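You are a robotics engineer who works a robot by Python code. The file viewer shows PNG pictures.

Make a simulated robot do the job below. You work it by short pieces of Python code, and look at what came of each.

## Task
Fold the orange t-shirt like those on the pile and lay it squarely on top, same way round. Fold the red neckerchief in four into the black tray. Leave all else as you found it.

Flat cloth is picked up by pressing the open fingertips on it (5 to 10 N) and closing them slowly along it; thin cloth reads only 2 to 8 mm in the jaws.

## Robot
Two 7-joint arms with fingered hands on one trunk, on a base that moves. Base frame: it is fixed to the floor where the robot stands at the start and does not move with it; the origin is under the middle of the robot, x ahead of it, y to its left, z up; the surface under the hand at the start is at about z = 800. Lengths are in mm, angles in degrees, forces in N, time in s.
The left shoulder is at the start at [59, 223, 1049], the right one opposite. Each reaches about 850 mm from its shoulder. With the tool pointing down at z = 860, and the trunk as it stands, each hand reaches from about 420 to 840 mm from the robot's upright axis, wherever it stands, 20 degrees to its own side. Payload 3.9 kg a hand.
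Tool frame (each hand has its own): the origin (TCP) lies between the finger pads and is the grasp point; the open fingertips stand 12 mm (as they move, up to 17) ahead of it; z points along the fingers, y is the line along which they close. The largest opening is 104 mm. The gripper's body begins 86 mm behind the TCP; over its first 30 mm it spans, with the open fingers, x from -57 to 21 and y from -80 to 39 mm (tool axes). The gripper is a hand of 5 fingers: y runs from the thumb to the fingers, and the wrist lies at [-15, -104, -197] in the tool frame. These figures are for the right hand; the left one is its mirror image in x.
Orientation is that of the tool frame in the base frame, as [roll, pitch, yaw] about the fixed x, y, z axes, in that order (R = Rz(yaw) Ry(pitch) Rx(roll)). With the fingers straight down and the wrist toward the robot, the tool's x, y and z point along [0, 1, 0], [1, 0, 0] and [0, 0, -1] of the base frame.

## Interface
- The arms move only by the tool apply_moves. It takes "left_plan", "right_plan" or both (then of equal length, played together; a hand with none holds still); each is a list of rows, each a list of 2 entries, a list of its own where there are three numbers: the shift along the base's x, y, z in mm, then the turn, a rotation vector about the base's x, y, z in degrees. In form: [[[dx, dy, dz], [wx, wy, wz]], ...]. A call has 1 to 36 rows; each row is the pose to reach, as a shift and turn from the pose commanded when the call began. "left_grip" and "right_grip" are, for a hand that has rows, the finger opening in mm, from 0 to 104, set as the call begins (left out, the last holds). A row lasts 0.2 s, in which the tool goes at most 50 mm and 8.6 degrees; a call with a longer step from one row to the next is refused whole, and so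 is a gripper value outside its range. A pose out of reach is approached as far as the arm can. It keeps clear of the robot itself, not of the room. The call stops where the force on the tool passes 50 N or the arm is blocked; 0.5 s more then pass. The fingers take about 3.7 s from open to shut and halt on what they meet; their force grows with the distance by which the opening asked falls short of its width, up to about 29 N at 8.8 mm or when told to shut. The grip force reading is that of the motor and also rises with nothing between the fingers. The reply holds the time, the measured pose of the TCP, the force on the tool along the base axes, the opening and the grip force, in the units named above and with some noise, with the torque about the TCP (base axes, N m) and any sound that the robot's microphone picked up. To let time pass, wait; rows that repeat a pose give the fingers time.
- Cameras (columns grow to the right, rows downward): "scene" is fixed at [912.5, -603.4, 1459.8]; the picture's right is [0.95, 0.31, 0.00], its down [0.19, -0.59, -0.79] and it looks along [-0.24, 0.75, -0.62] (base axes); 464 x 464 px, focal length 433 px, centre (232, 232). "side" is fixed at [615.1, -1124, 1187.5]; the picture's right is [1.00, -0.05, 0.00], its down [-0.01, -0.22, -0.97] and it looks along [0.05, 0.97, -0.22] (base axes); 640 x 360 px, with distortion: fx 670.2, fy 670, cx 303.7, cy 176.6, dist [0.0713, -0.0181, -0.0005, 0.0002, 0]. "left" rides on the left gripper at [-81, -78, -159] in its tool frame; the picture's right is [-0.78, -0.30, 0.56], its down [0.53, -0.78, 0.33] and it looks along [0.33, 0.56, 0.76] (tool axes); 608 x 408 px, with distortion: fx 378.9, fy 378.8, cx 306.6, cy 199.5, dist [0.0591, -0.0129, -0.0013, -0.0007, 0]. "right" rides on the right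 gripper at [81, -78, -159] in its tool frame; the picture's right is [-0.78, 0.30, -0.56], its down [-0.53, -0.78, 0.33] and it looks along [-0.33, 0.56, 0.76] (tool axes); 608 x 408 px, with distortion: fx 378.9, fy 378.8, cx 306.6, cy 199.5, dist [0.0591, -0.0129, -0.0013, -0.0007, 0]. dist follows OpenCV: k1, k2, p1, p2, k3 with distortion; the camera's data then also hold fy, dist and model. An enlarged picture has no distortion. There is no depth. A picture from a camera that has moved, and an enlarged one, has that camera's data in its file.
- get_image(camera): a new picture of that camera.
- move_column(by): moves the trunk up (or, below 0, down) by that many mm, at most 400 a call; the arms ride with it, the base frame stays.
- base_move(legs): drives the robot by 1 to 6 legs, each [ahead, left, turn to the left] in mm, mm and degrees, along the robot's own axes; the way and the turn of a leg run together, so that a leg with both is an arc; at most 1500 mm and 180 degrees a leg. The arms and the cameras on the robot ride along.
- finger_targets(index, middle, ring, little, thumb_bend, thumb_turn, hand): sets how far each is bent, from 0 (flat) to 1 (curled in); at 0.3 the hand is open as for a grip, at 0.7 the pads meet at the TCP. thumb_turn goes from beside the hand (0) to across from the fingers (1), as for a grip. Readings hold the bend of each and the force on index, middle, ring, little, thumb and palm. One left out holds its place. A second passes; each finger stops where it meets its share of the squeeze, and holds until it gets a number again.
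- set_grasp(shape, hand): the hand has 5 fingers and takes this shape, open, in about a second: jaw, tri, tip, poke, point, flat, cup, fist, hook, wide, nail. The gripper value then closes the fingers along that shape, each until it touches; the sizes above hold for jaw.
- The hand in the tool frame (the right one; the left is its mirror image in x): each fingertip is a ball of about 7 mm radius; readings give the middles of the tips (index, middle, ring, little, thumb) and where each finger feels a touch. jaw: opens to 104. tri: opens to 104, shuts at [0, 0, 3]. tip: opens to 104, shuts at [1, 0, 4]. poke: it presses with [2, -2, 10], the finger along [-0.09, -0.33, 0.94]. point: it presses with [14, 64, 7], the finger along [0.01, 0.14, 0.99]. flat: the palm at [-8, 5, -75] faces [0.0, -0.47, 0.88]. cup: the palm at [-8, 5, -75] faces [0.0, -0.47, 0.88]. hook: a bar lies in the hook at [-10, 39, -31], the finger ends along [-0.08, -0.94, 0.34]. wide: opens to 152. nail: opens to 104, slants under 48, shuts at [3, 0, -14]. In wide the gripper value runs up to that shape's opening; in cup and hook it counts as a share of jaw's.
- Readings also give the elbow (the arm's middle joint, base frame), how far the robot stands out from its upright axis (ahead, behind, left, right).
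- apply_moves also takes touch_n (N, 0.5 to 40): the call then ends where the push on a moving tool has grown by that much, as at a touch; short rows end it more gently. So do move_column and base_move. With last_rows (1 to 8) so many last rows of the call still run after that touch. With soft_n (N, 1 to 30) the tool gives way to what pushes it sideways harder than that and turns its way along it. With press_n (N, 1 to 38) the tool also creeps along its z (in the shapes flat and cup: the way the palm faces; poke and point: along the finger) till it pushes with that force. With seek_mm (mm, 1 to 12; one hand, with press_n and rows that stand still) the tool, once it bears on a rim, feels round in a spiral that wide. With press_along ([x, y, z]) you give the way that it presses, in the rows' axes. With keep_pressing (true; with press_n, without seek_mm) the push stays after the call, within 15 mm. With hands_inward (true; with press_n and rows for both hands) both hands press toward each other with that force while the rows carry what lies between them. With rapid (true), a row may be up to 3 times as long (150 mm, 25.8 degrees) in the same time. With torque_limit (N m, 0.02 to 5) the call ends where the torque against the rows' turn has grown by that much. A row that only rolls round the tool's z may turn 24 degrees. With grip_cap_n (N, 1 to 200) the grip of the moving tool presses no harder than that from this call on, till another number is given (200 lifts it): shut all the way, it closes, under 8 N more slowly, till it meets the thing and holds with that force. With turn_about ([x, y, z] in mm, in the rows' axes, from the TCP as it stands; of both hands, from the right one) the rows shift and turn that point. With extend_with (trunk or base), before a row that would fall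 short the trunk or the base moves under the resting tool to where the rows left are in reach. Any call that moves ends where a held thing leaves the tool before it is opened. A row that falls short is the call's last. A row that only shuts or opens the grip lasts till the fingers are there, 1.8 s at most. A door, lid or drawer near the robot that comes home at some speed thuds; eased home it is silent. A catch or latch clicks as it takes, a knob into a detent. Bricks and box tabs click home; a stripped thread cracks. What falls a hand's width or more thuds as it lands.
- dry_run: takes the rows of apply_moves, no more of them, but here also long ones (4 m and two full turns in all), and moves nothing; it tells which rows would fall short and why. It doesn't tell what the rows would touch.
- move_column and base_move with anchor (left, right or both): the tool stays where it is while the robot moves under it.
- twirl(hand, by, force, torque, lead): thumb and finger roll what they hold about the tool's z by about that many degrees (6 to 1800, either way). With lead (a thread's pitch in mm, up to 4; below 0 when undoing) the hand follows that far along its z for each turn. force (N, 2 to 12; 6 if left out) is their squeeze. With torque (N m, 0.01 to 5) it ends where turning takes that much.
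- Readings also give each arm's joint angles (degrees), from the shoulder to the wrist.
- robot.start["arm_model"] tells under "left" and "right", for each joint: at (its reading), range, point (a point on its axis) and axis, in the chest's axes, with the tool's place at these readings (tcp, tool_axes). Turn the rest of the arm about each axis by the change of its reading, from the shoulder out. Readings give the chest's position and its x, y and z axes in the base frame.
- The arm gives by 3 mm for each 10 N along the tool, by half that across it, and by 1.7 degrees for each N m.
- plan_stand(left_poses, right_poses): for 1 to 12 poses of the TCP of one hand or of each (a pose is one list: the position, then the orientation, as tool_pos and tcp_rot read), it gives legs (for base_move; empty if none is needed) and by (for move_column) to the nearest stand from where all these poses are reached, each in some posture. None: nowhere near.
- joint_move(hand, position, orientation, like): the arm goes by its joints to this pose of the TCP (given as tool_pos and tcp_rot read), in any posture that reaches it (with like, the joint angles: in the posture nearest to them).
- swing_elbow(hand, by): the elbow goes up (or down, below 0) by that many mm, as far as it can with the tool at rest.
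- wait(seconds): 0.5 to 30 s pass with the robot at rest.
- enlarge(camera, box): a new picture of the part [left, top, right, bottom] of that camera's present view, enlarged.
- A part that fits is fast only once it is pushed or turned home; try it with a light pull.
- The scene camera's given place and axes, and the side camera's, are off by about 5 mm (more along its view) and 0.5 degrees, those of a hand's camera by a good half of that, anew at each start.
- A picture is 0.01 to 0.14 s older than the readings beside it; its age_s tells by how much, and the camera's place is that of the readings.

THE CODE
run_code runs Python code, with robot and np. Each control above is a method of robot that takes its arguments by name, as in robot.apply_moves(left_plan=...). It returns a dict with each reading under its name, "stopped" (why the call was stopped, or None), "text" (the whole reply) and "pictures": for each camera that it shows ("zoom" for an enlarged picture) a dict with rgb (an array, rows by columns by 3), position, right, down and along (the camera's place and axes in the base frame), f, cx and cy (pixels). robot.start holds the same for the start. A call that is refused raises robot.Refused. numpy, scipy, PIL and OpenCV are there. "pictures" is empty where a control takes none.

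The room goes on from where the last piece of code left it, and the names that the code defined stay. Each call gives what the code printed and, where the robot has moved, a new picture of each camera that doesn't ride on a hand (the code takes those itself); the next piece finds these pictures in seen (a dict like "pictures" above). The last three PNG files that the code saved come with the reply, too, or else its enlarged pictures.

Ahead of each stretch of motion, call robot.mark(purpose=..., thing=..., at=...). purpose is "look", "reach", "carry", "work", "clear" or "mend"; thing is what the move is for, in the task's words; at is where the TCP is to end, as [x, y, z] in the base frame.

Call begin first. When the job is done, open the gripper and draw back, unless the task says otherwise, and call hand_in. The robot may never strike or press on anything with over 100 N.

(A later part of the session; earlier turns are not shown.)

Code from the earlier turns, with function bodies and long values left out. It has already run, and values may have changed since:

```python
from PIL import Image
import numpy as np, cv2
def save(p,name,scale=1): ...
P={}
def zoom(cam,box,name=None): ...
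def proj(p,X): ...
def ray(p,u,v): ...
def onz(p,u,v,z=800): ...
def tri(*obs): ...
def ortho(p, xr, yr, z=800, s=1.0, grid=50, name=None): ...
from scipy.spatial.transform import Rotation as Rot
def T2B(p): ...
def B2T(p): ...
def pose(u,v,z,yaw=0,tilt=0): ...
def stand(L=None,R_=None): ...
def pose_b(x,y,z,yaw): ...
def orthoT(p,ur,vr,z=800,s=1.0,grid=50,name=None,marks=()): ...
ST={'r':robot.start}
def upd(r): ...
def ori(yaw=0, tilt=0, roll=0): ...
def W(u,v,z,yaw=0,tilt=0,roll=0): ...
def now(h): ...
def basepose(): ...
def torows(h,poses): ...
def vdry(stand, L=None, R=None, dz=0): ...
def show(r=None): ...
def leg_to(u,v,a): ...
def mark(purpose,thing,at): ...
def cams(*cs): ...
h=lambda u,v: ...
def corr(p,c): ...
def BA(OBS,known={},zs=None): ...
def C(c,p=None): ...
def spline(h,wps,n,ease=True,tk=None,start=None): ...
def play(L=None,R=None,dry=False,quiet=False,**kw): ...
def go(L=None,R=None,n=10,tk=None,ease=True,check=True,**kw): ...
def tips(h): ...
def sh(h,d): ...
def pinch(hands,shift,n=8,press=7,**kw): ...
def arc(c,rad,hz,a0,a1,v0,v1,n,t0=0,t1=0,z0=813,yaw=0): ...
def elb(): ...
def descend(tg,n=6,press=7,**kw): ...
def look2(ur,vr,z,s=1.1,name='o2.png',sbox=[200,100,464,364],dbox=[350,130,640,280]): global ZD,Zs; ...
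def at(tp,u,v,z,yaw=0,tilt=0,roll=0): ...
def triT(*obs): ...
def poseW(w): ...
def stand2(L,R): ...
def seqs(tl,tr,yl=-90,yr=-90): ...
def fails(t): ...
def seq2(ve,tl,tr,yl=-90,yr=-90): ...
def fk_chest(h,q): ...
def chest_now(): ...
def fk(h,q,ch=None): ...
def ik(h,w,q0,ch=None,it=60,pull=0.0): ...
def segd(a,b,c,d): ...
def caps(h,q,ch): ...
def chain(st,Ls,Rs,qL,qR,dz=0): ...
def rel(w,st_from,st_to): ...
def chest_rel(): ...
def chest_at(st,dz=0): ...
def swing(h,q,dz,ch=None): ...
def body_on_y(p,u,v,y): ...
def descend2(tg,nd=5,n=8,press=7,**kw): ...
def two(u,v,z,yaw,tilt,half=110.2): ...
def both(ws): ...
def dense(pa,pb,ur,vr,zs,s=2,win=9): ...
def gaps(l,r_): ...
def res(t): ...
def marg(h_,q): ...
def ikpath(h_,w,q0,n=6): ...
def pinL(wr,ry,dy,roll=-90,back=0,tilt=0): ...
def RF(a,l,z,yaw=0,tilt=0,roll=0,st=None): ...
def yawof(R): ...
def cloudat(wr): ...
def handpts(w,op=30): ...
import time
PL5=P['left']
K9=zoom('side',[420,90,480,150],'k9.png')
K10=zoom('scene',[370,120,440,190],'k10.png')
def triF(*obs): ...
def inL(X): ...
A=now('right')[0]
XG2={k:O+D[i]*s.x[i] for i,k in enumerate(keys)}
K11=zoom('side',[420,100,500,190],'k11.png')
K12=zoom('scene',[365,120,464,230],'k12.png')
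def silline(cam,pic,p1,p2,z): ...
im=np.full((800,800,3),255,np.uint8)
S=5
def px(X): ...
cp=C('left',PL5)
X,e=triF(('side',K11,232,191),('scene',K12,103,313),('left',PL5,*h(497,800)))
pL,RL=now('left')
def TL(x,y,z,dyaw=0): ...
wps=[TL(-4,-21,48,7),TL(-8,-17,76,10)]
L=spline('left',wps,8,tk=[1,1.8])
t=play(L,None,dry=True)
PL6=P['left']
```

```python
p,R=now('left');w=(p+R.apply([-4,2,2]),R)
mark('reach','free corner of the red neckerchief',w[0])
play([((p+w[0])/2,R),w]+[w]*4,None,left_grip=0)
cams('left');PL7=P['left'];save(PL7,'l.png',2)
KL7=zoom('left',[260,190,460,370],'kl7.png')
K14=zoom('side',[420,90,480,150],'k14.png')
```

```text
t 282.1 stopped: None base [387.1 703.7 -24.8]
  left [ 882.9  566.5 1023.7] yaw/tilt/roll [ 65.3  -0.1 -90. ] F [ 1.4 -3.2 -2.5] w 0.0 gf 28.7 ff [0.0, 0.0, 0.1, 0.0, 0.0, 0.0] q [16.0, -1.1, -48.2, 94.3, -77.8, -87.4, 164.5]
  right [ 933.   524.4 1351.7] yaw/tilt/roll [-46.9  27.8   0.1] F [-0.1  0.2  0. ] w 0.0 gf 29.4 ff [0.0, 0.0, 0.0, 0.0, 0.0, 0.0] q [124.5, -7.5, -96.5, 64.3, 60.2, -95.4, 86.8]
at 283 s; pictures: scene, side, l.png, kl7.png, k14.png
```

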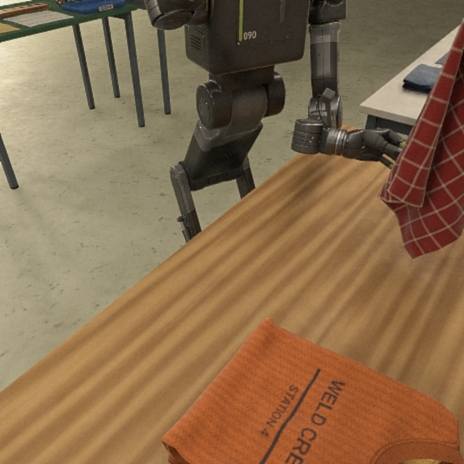

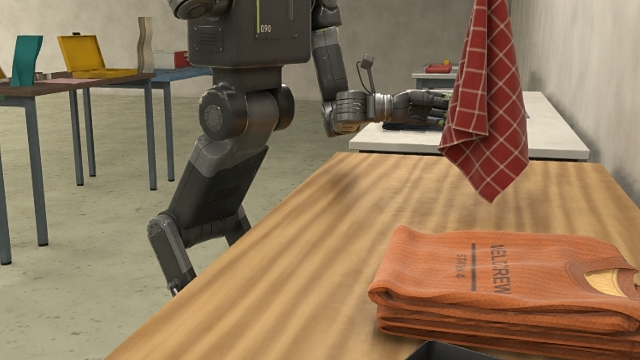

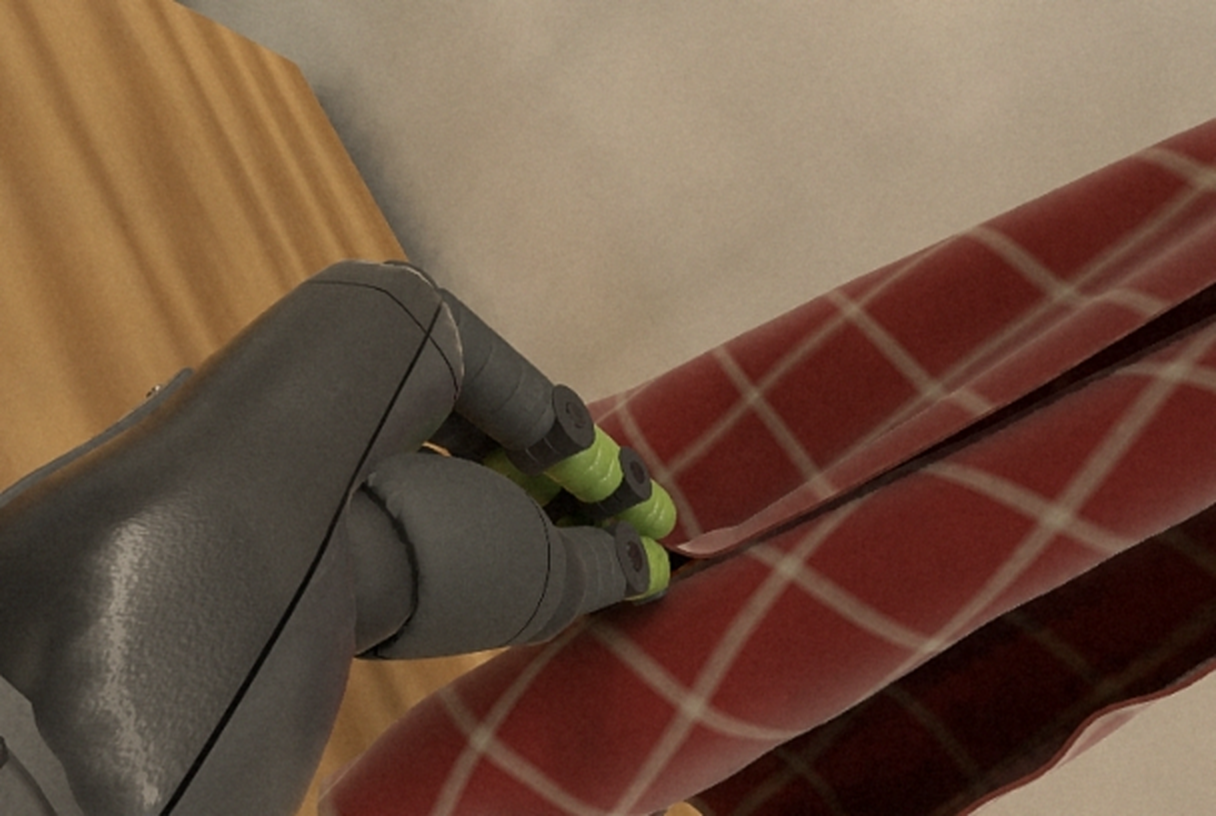

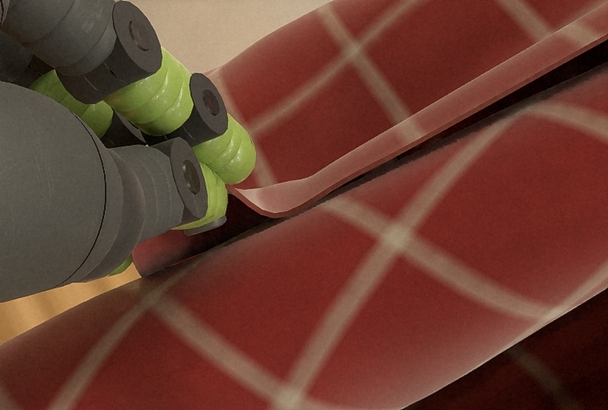

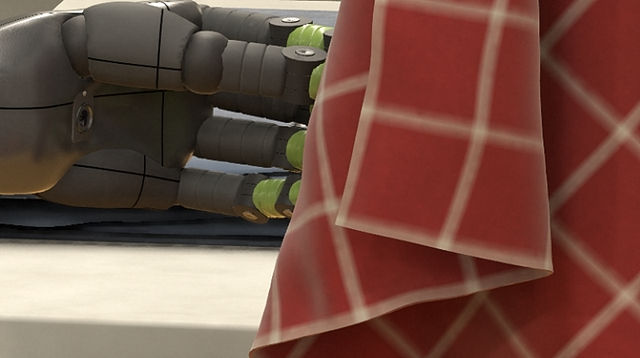

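```python
def inRF(w):
    st=basepose();Q=Rot.from_euler('z',-st[2],degrees=True);return Q.apply(w[0]-[st[0],st[1],0]).round()
print(inRF(now('left')),inRF(now('right')))
HS=163
def pair(a,z,tilt=0,toe=0,hs=None,l=0,ang=0,st=None):
    hs=hs or HS;c,s_=np.cos(np.radians(ang)),np.sin(np.radians(ang))
    return RF(a-hs*s_,l+hs*c,z,ang-toe,tilt,st=st),RF(a+hs*s_,l-hs*c,z,ang+toe,tilt,st=st)
for a_end,tl in ((400,0),(380,-5),(420,5)):
    wl,wr=pair(a_end,1195,tl,8)
    Lw=[RF(470,150,1110,45,0,-55),wl];Rw=[RF(500,-45,1335,-8,20),wr]
    L=spline('left',Lw,24,tk=[1,2]);R=spline('right',Rw,24,tk=[1,2])
    print(a_end,play(L,R,dry=True))
    print([round(np.linalg.norm(l[0]-r_[0])) for l,r_ in zip(L,R)]);print(gaps(L,R))
q=chain(basepose(),L[::3]+[L[-1]],R[::3]+[R[-1]],ST['r']['left_joint angles'],ST['r']['right_joint angles'])
```

```text
[ 508.   83. 1024.] [ 571.   66. 1352.]
400 every row is in reach
[332, 328, 324, 319, 315, 310, 306, 303, 301, 299, 299, 299, 300, 299, 299, 298, 299, 301, 304, 308, 313, 318, 322, 326]
[275, 267, 258, 248, 238, 229, 220, 213, 208, 193, 180, 171, 165, 158, 152, 146, 141, 138, 136, 136, 137, 139, 141, 143]
380 every row is in reach
[332, 328, 324, 320, 315, 310, 306, 303, 300, 299, 298, 299, 300, 300, 299, 299, 299, 301, 304, 308, 313, 318, 322, 326]
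[275, 268, 259, 249, 239, 230, 221, 214, 209, 193, 180, 171, 166, 159, 153, 147, 142, 138, 136, 135, 136, 137, 138, 139]
420 every row is in reach
[332, 328, 324, 319, 315, 310, 307, 303, 301, 299, 299, 299, 299, 299, 298, 298, 298, 300, 304, 308, 313, 318, 322, 326]
[275, 267, 258, 248, 237, 228, 219, 212, 208, 193, 180, 171, 164, 157, 150, 144, 140, 137, 136, 137, 139, 142, 145, 147]
L [ 16   0 -48  97 -76 -86 162] 0 [579. 848. 946.] R [124  -6 -96  65  60 -95  87] 0 [ 574.  437. 1439.] gap 275
L [ 13   6 -46 110 -66 -81 149] 0 [583. 885. 943.] R [125  -1 -95  73  62 -95  87] 0 [ 562.  407. 1444.] gap 248
L [ 13  14 -40 124 -46 -79 130] 0 [599. 926. 948.] R [125   7 -93  84  63 -95  87] 0 [ 541.  366. 1447.] gap 219
L [ 18  22 -31 135 -16 -84 111] 0 [641. 962. 971.] R [125  16 -91  94  66 -93  85] 0 [ 514.  322. 1443.] gap 193
L [ 28  31 -23 137  14 -92  95] 0 [ 698.  984. 1015.] R [125  26 -89 103  69 -92  81] 0 [ 481.  280. 1432.] gap 164
L [  42   36  -24  135   32 -100   79] 0 [ 747.  993. 1070.] R [122  36 -88 112  73 -89  77] 0 [ 447.  241. 1408.] gap 144
L [  55   37  -28  132   45 -108   65] 0 [ 780.  982. 1118.] R [119  45 -89 120  74 -85  73] 0 [ 412.  211. 1377.] gap 136
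L [  64   36  -32  129   52 -113   55] 0 [ 798.  966. 1153.] R [115  52 -90 126  74 -81  69] 0 [ 382.  192. 1351.] gap 142
L [  69   37  -36  127   56 -113   53] 0 [ 805.  968. 1178.] R [114  55 -90 128  74 -79  67] 0 [ 369.  186. 1340.] gap 147
at 285 s; pictures: scene, side
```

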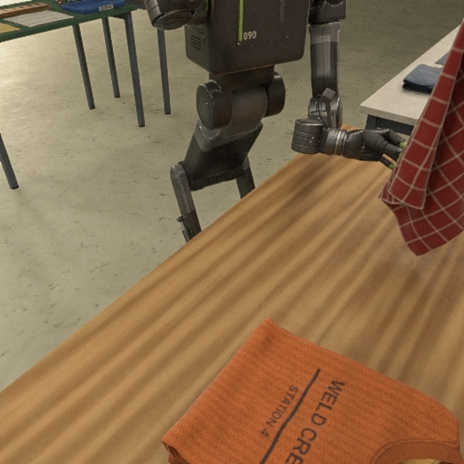

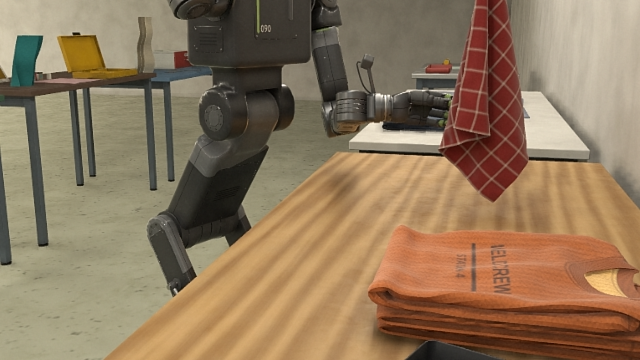

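```python
wl,wr=pair(400,1200,0,8)
Lw=[RF(465,150,1115,45,0,-55),wl];Rw=[RF(505,-50,1340,-8,20),wr]
L=spline('left',Lw,24,tk=[1,2]);R=spline('right',Rw,24,tk=[1,2])
print([round(np.linalg.norm(l[0]-r_[0])) for l,r_ in zip(L,R)])
t=play(L,R,dry=True);assert 'every row' in t,t
mark('work','red neckerchief',wl[0])
play(L,R)
time.sleep(3)
cams('left','right');PL8=P['left'];PR8=P['right']
Image.fromarray(np.hstack([PL8['rgb'],PR8['rgb']])).save('lr.png')
K15=zoom('side',[280,0,480,200],'k15.png')
K16=zoom('scene',[220,0,464,244],'k16.png')
```

```text
[332, 328, 324, 319, 315, 311, 308, 305, 303, 302, 303, 304, 304, 304, 303, 302, 302, 304, 306, 310, 314, 319, 323, 326]
t 291.0 stopped: None base [387.1 703.7 -24.8]
  left [ 818.7  682.9 1200.5] yaw/tilt/roll [-33.  -0.   0.] F [-0.3 -0.7 -0.4] w 0.0 gf 29.0 ff [0.0, 0.0, 0.0, 0.1, 0.0, 0.0] q [83.9, 46.0, -51.8, 126.9, 71.0, -105.2, 61.4]
  right [ 681.1  388.7 1200.2] yaw/tilt/roll [-16.6   0.2  -0.1] F [ 0.2  0.4 -0.2] w 0.0 gf 28.7 ff [0.0, 0.1, 0.0, 0.0, 0.0, 0.1] q [115.1, 54.4, -88.5, 127.6, 80.8, -83.1, 66.7]
at 295 s; pictures: scene, side, lr.png, k15.png, k16.png
```

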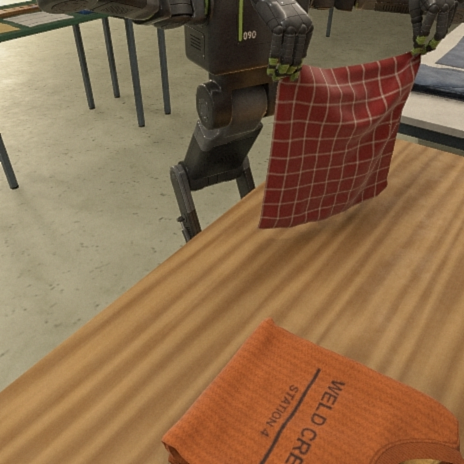

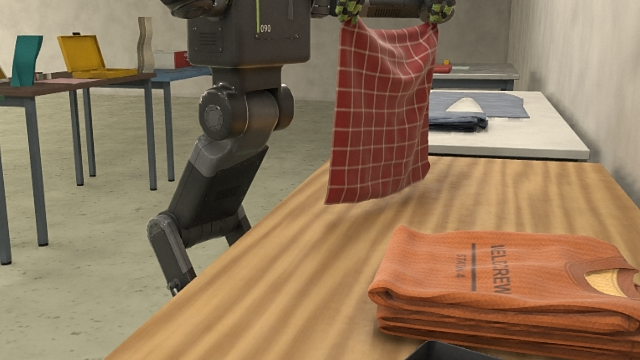

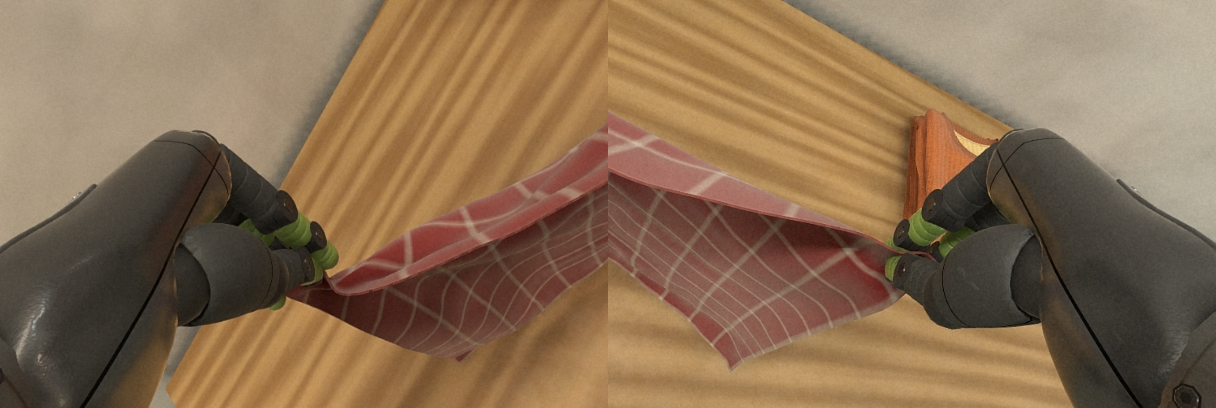

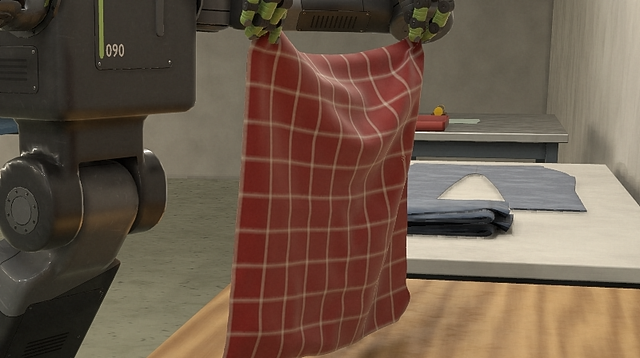

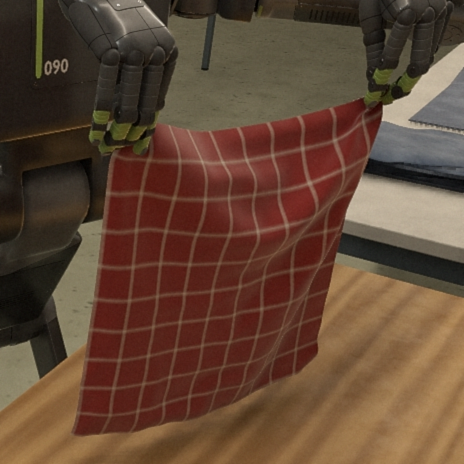

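```python
K17=zoom('side',[330,0,450,60]);K18=zoom('side',[315,150,435,215])
Image.fromarray(np.vstack([K17['rgb'],K18['rgb']])).save('k17.png')
K19=zoom('scene',[255,45,325,115]);K20=zoom('scene',[385,20,455,90])
Image.fromarray(np.hstack([K19['rgb'],K20['rgb']])).save('k19.png')
K21=zoom('scene',[245,130,400,260],'k21.png')
```

```text
at 300 s; pictures: k17.png, k19.png, k21.png
```

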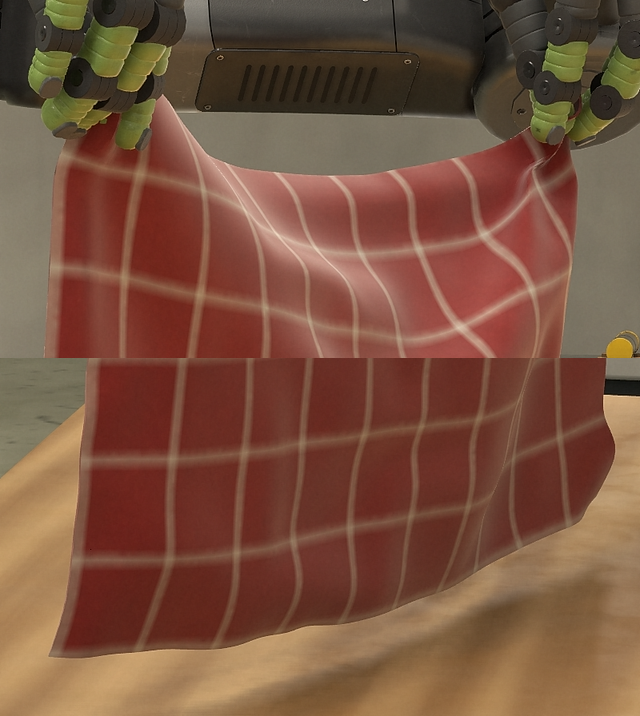

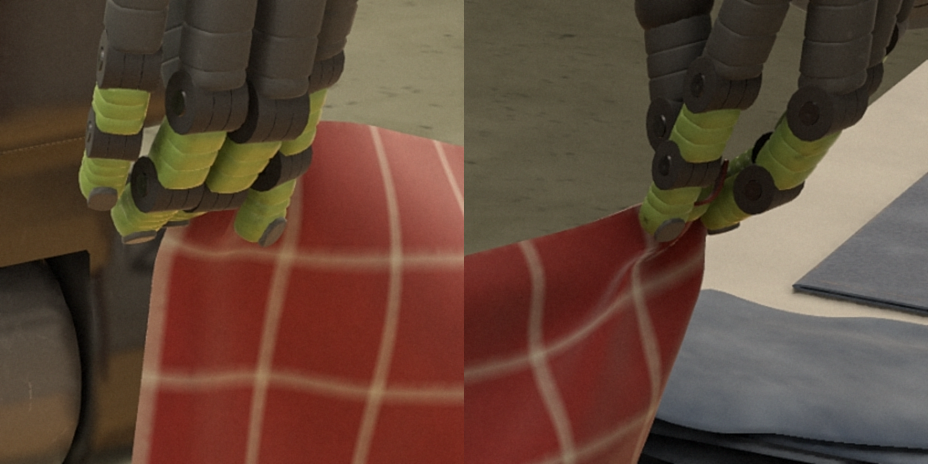

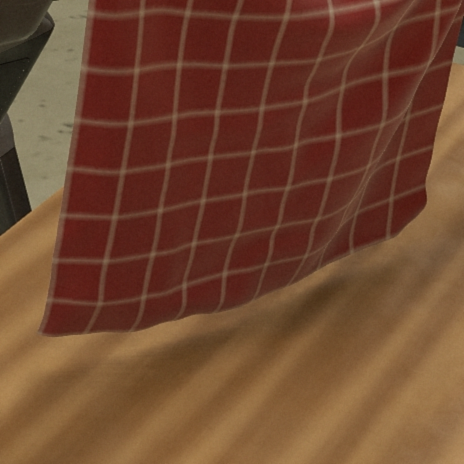

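```python
X,e=triF(('side',K18,50,298),('scene',K21,39,333));print('k4',inRF((X,)),e)
HS=166
def pairpath(rows,**k):
    ps=[pair(*r_,**k) for r_ in rows];return [p[0] for p in ps],[p[1] for p in ps]
Lw,Rw=pairpath([(440,1162,0,6),(555,1112,0,4),(635,1058,2,3),(678,1005,5,3),(688,965,8,3)])
tk=np.cumsum([55,125,97,68,45])
L=spline('left',Lw,22,tk=tk);R=spline('right',Rw,22,tk=tk)
t=play(L,R,dry=True);print(t);assert 'every row' in t
mark('work','red neckerchief',Lw[-1][0])
play(L,R)
time.sleep(2)
cams('left','right');PL9=P['left'];PR9=P['right']
Image.fromarray(np.hstack([PL9['rgb'],PR9['rgb']])).save('lr.png')
K22=zoom('side',[340,90,580,240],'k22.png')
K23=zoom('scene',[260,110,464,314],'k23.png')
```

```text
k4 [ 351. -174.  825.] [0.1 0.1]
every row is in reach
t 309.2 stopped: None base [387.1 703.7 -24.8]
  left [1080.6  566.6  964.7] yaw/tilt/roll [-28.    7.5  -0.1] F [-0.1 -1.2 -0.4] w 0.0 gf 29.2 ff [0.0, 0.0, 0.1, 0.1, 0.0, 0.0] q [67.2, 25.1, -67.5, 64.7, 39.2, -54.9, 40.2]
  right [942.6 264.4 965.3] yaw/tilt/roll [-21.9   8.2   0.2] F [-0.2 -0.1 -0.3] w 0.0 gf 28.8 ff [0.1, 0.0, 0.0, 0.1, 0.0, 0.1] q [83.4, 27.4, -99.6, 65.1, 52.8, -42.8, 55.6]
at 312 s; pictures: scene, side, lr.png, k22.png, k23.png
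```

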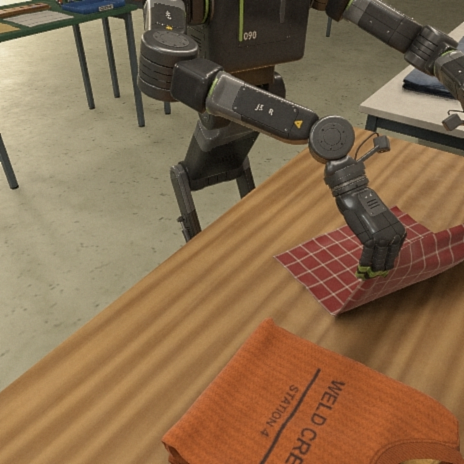

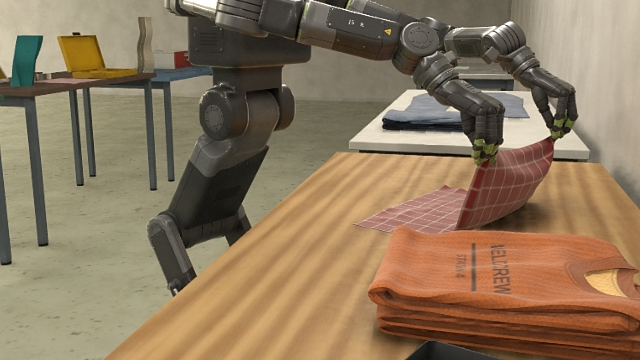

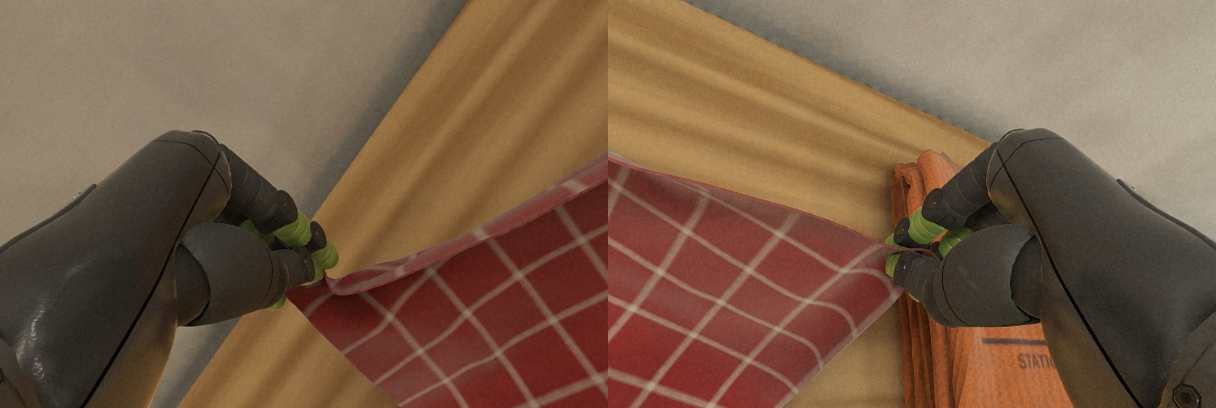

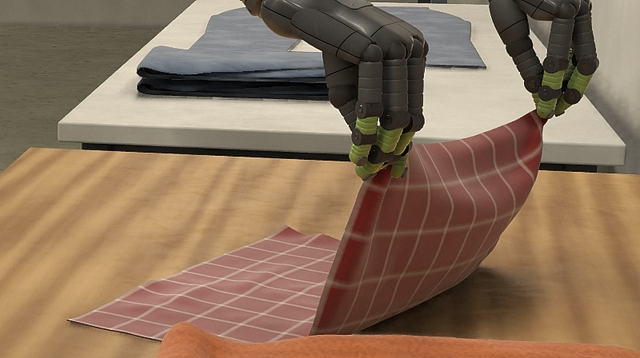

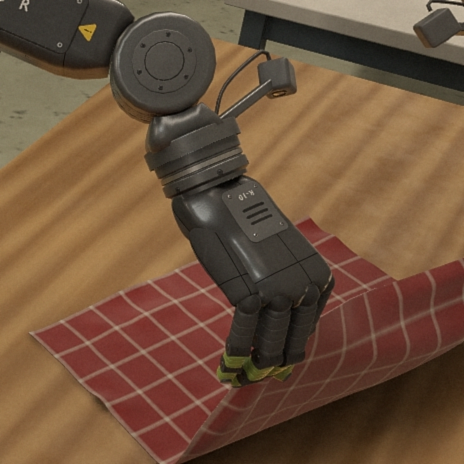

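```python
c4,e=triF(('side',K22,66,321),('scene',K23,29,333));print('k4',c4.round(),inRF((c4,)),e)
c1,e=triF(('side',K22,288,226),('scene',K23,309,217));print('k1',c1.round(),inRF((c1,)),e)
def onzT(cam,pic,u,v,z):
    o,d=ray(C(cam,pic),u,v);return B2T(o+d*(z-o[2])/d[2])
for n_,p in (('k4',(29,333)),('k1',(309,217)),('fold right',(180,470))):
    for z in (802,808): print(n_,z,inRF((onzT('scene',K23,*p,z),)))
print(np.linalg.norm(c4-c1))
K24=zoom('scene',[265,190,425,330],'k24.png')
```

```text
k4 [698. 360. 799.] [ 427. -181.  799.] [0.2 0.2]
k1 [863. 711. 808.] [430. 206. 808.] [0.2 0.2]
k4 802 [ 430. -183.  802.]
k4 808 [ 435. -188.  808.]
k1 802 [424. 214. 802.]
k1 808 [429. 206. 808.]
fold right 802 [ 641. -171.  802.]
fold right 808 [ 645. -176.  808.]
387.6383623946422
at 316 s; pictures: k24.png
```

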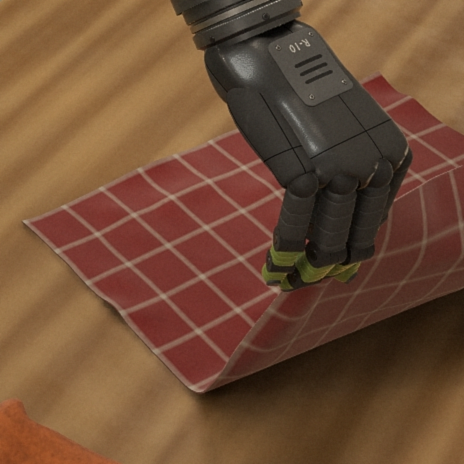

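```python
def orthoF(p,org,ang,ar,lr,z=802,s=2.0,grid=50,name=None,marks=()):
    q=dict(p);Q=Rot.from_euler('z',-ang,degrees=True)
    q['position']=Q.apply(B2T(p['position'])-[org[0],org[1],0])
    for k in ('right','down','along'): q[k]=Q.apply(B2T(p[k]))
    im=ortho(q,ar,lr,z,s,grid)
    for m in marks: cv2.drawMarker(im,(int(round((lr[1]-m[1])*s)),int(round((ar[1]-m[0])*s))),(0,0,255),cv2.MARKER_CROSS,12,1)
    if name: Image.fromarray(im).save(name)
    return im
bp=basepose()
_=orthoF(C('scene',K24),bp,bp[2],(400,680),(-230,250),803,2.2,name='o.png')
```

```text
at 316 s; pictures: o.png
```

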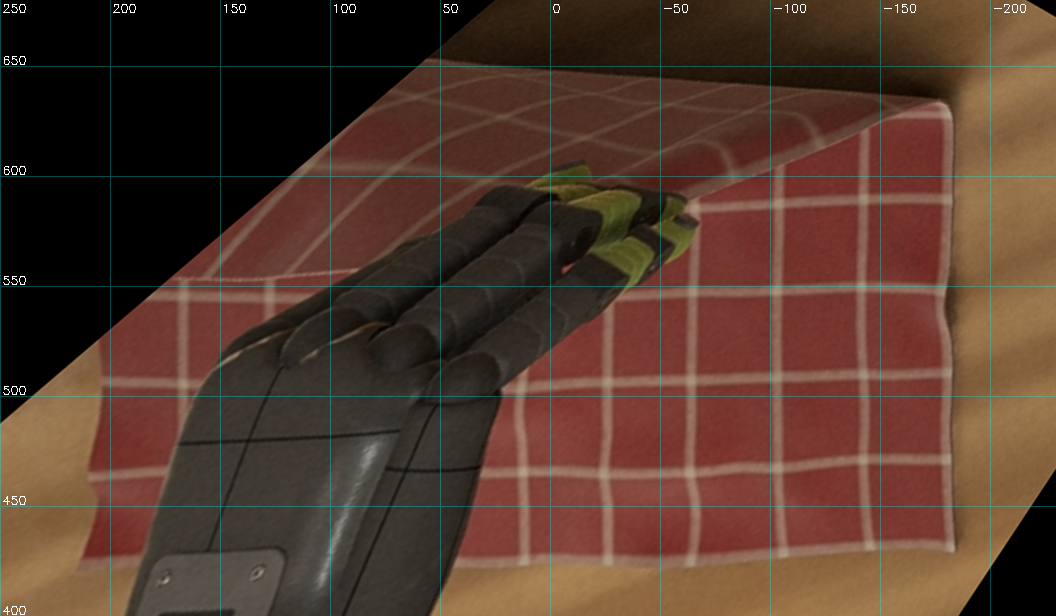

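```python
def P2(a,z,tilt,l,dr,hs=165,toe=3):
    return RF(a-dr,l+hs,z,-toe,tilt),RF(a+dr,l-hs,z,toe,tilt)
rows=[(612,968,12,4,2),(535,898,24,9,5),(472,838,33,11.5,7),(445,822,35,11.5,7)]
ps=[P2(*r_) for r_ in rows];Lw=[p[0] for p in ps];Rw=[p[1] for p in ps]
tk=np.cumsum([76,104,90,40])
L=spline('left',Lw,20,tk=tk);R=spline('right',Rw,20,tk=tk)
print([inRF(w).tolist() for w in R])
t=play(L,R,dry=True);print(t);assert 'every row' in t
mark('work','red neckerchief',Lw[-1][0])
play(L,R)
cams('left','right');PL10=P['left'];PR10=P['right']
Image.fromarray(np.hstack([PL10['rgb'],PR10['rgb']])).save('lr.png')
K25=zoom('side',[335,150,535,250],'k25.png')
K26=zoom('scene',[250,140,464,340],'k26.png')
```

```text
[[681.0, -165.0, 966.0], [671.0, -165.0, 967.0], [658.0, -164.0, 967.0], [644.0, -163.0, 968.0], [629.0, -162.0, 968.0], [614.0, -161.0, 968.0], [599.0, -160.0, 964.0], [585.0, -159.0, 952.0], [571.0, -158.0, 936.0], [557.0, -157.0, 918.0], [543.0, -156.0, 901.0], [529.0, -155.0, 887.0], [516.0, -155.0, 873.0], [503.0, -154.0, 860.0], [492.0, -154.0, 848.0], [481.0, -154.0, 839.0], [471.0, -153.0, 833.0], [463.0, -153.0, 828.0], [457.0, -153.0, 824.0], [452.0, -153.0, 822.0]]
every row is in reach
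t 322.1 stopped: None base [387.1 703.7 -24.8]
  left [859.5 680.5 822.4] yaw/tilt/roll [-27.5  35.3  -0.2] F [ 0.5 -1.6 -0.7] w 0.0 gf 29.3 ff [0.1, 0.0, 0.1, 0.1, 0.0, 0.0] q [19.1, 45.9, -70.6, 107.6, -46.3, -56.3, 100.4]
  right [732.4 374.7 822.4] yaw/tilt/roll [-21.7  34.6  -0. ] F [0.3 0.4 0.5] w 0.0 gf 29.0 ff [0.1, 0.0, 0.0, 0.0, 0.1, 0.0] q [47.9, 43.2, -105.7, 105.8, -37.0, -70.4, 115.1]
at 322 s; pictures: scene, side, lr.png, k25.png, k26.png
```

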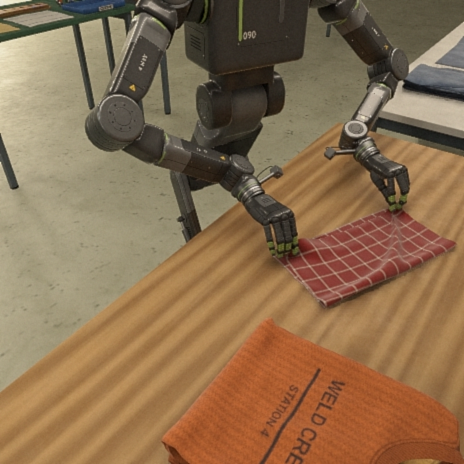

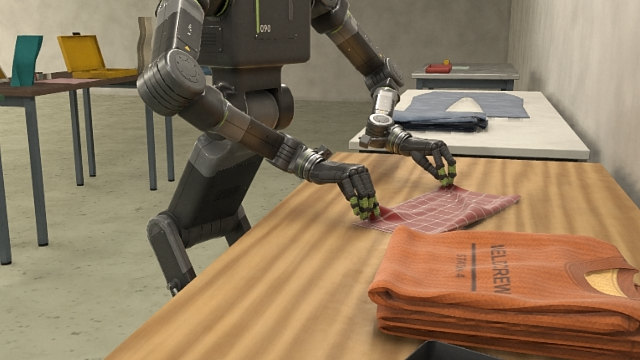

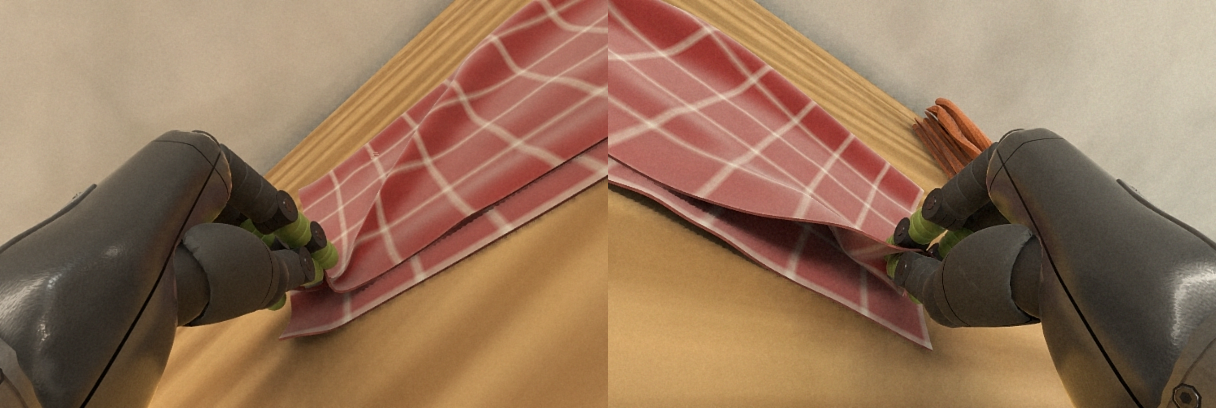

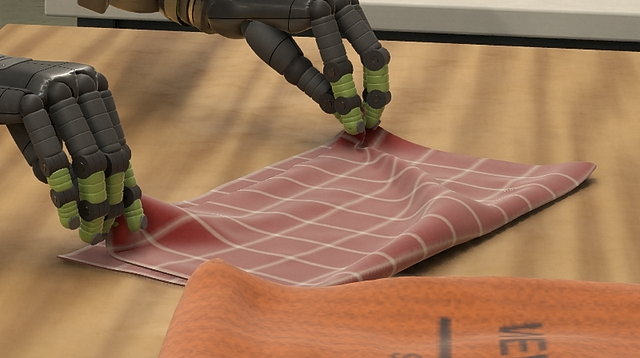

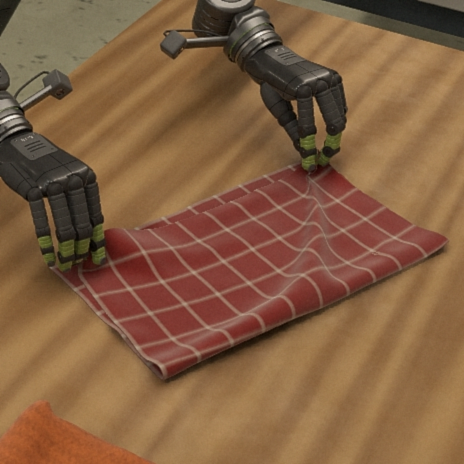

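```python
a=orthoF(C('scene',K26),bp,bp[2],(400,650),(-230,250),805,2.2)
b=orthoF(C('left',PL10),bp,bp[2],(400,520),(0,240),805,2.2,grid=20)
c=orthoF(C('right',PR10),bp,bp[2],(400,520),(-230,10),805,2.2,grid=20)
Image.fromarray(np.vstack([a,np.hstack([b,c])[:,:a.shape[1]]])).save('o.png')
```

```text
at 322 s; pictures: o.png
```

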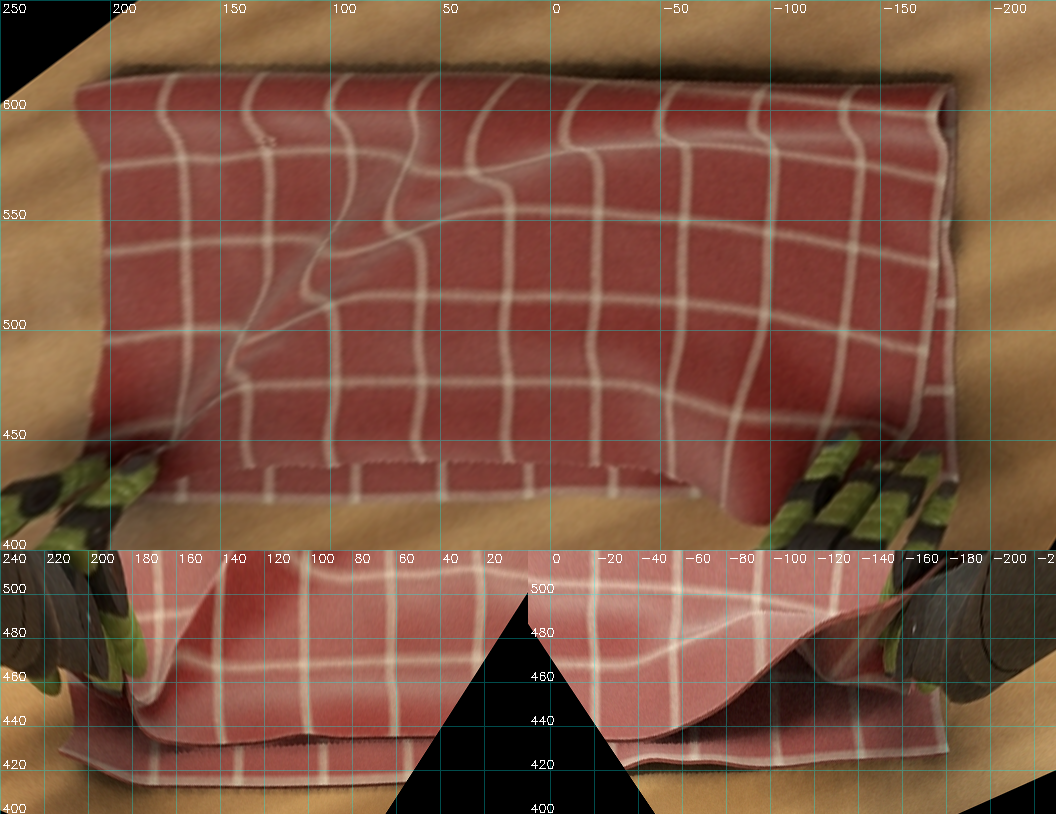

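```python
wl=RF(440,177,823,-14,35);wr=RF(456,-165,823,-6,35)
L=spline('left',[wl],5);R=spline('right',[wr],5)
t=play(L,R,dry=True);print(t);assert 'every row' in t
mark('work','red neckerchief',wr[0])
play(L,R)
def check(ar=(400,650),lr=(-230,250),sbox=[250,140,464,340]):
    global K26
    cams('left','right');K26=zoom('scene',sbox)
    a=orthoF(C('scene',K26),bp,bp[2],ar,lr,805,2.2)
    b=orthoF(C('left'),bp,bp[2],(400,520),(0,240),805,2.2,grid=20)
    c=orthoF(C('right'),bp,bp[2],(400,520),(-230,10),805,2.2,grid=20)
    Image.fromarray(np.vstack([a,np.hstack([b,c])[:,:a.shape[1]]])).save('o.png')
check()
Image.fromarray(np.hstack([P['left']['rgb'],P['right']['rgb']])).save('lr.png')
```

```text
every row is in reach
t 323.7 stopped: None base [387.1 703.7 -24.8]
  left [860.4 680.  822.5] yaw/tilt/roll [-38.9  35.3   0.1] F [ 0.1 -1.8 -1.3] w 0.0 gf 28.9 ff [0.1, 0.0, 0.0, 0.0, 0.1, 0.0] q [20.9, 50.9, -71.3, 106.4, -50.0, -42.4, 104.2]
  right [731.8 362.6 822.7] yaw/tilt/roll [-31.1  35.3  -0.1] F [0.4 0.2 0.2] w 0.0 gf 29.5 ff [0.0, 0.1, 0.0, 0.0, 0.0, 0.0] q [45.2, 40.1, -102.1, 104.5, -33.8, -79.5, 114.1]
at 324 s; pictures: scene, side, o.png, lr.png
```

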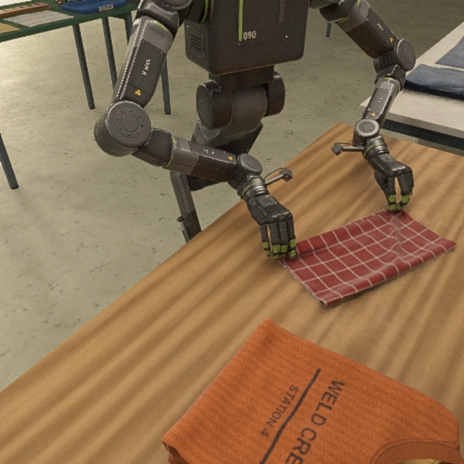

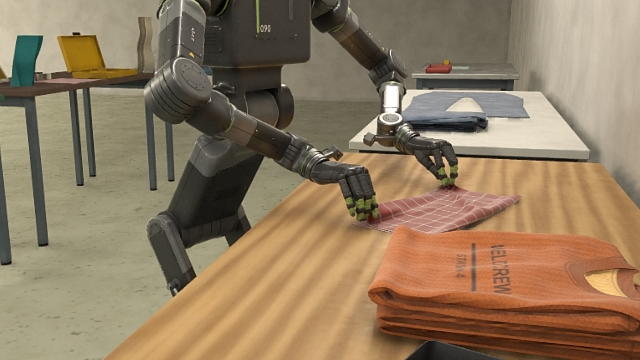

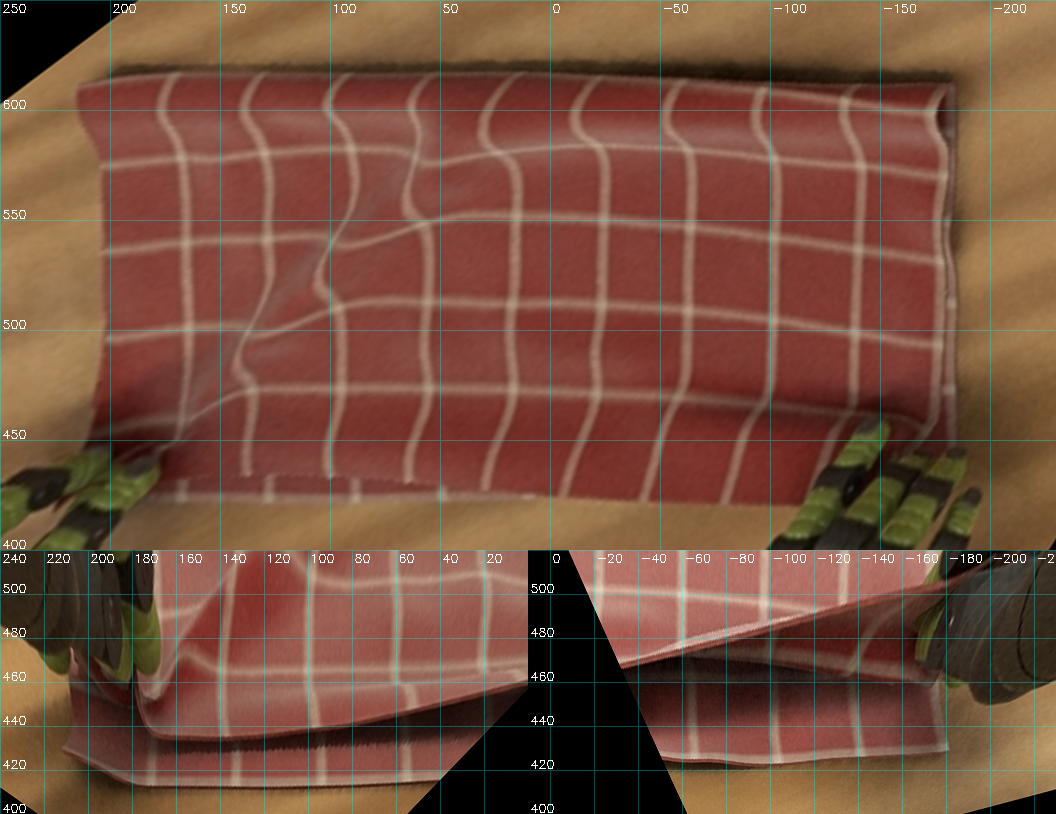

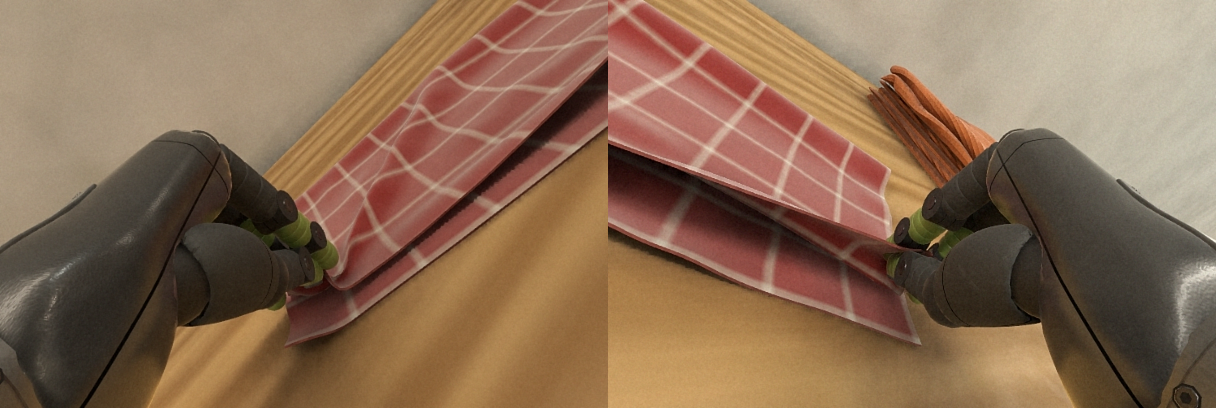

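```python
def relpath(h_,a0,l0,yaw):
    w0=now(h_)
    y=w0[1].apply([0,1,0])
    s=[(w0[0]+y*k,w0[1]) for k in (2,4,7,9)]
    s[-1]=(s[-1][0]+[0,0,2],s[-1][1])
    back=RF(a0-38,l0,833,yaw,35);up=RF(a0-62,l0,880,yaw,25)
    return s+spline(h_,[back,up],8,tk=[1,1.8],start=s[-1])
L=relpath('left',440,180,-14);R=relpath('right',456,-168,-6)
t=play(L,R,dry=True);print(t);assert 'every row' in t
mark('clear','red neckerchief',L[-1][0])
play(L,R,left_grip=28,right_grip=28)
time.sleep(1.5)
check()
PL11=P['left'];PR11=P['right']
Image.fromarray(np.hstack([P['left']['rgb'],P['right']['rgb']])).save('lr.png')
K27=zoom('side',[335,150,535,250],'k27.png')
```

```text
every row is in reach
t 328.1 stopped: None base [387.1 703.7 -24.8]
  left [805.9 709.4 880.3] yaw/tilt/roll [-38.8  24.8   0.3] F [ 0.4 -1.2 -1.2] w 30.0 gf 0.0 ff [0.0, 0.0, 0.0, 0.0, 0.0, 0.0] q [24.9, 61.2, -73.9, 128.3, -24.9, -53.1, 85.8]
  right [673.9 385.3 880.3] yaw/tilt/roll [-30.7  25.1  -0.1] F [0.4 0.3 0. ] w 28.8 gf 0.2 ff [0.0, 0.1, 0.0, 0.0, 0.0, 0.0] q [48.6, 48.6, -100.5, 126.3, -20.5, -85.8, 103.7]
at 328 s; pictures: scene, side, o.png, lr.png, k27.png
```

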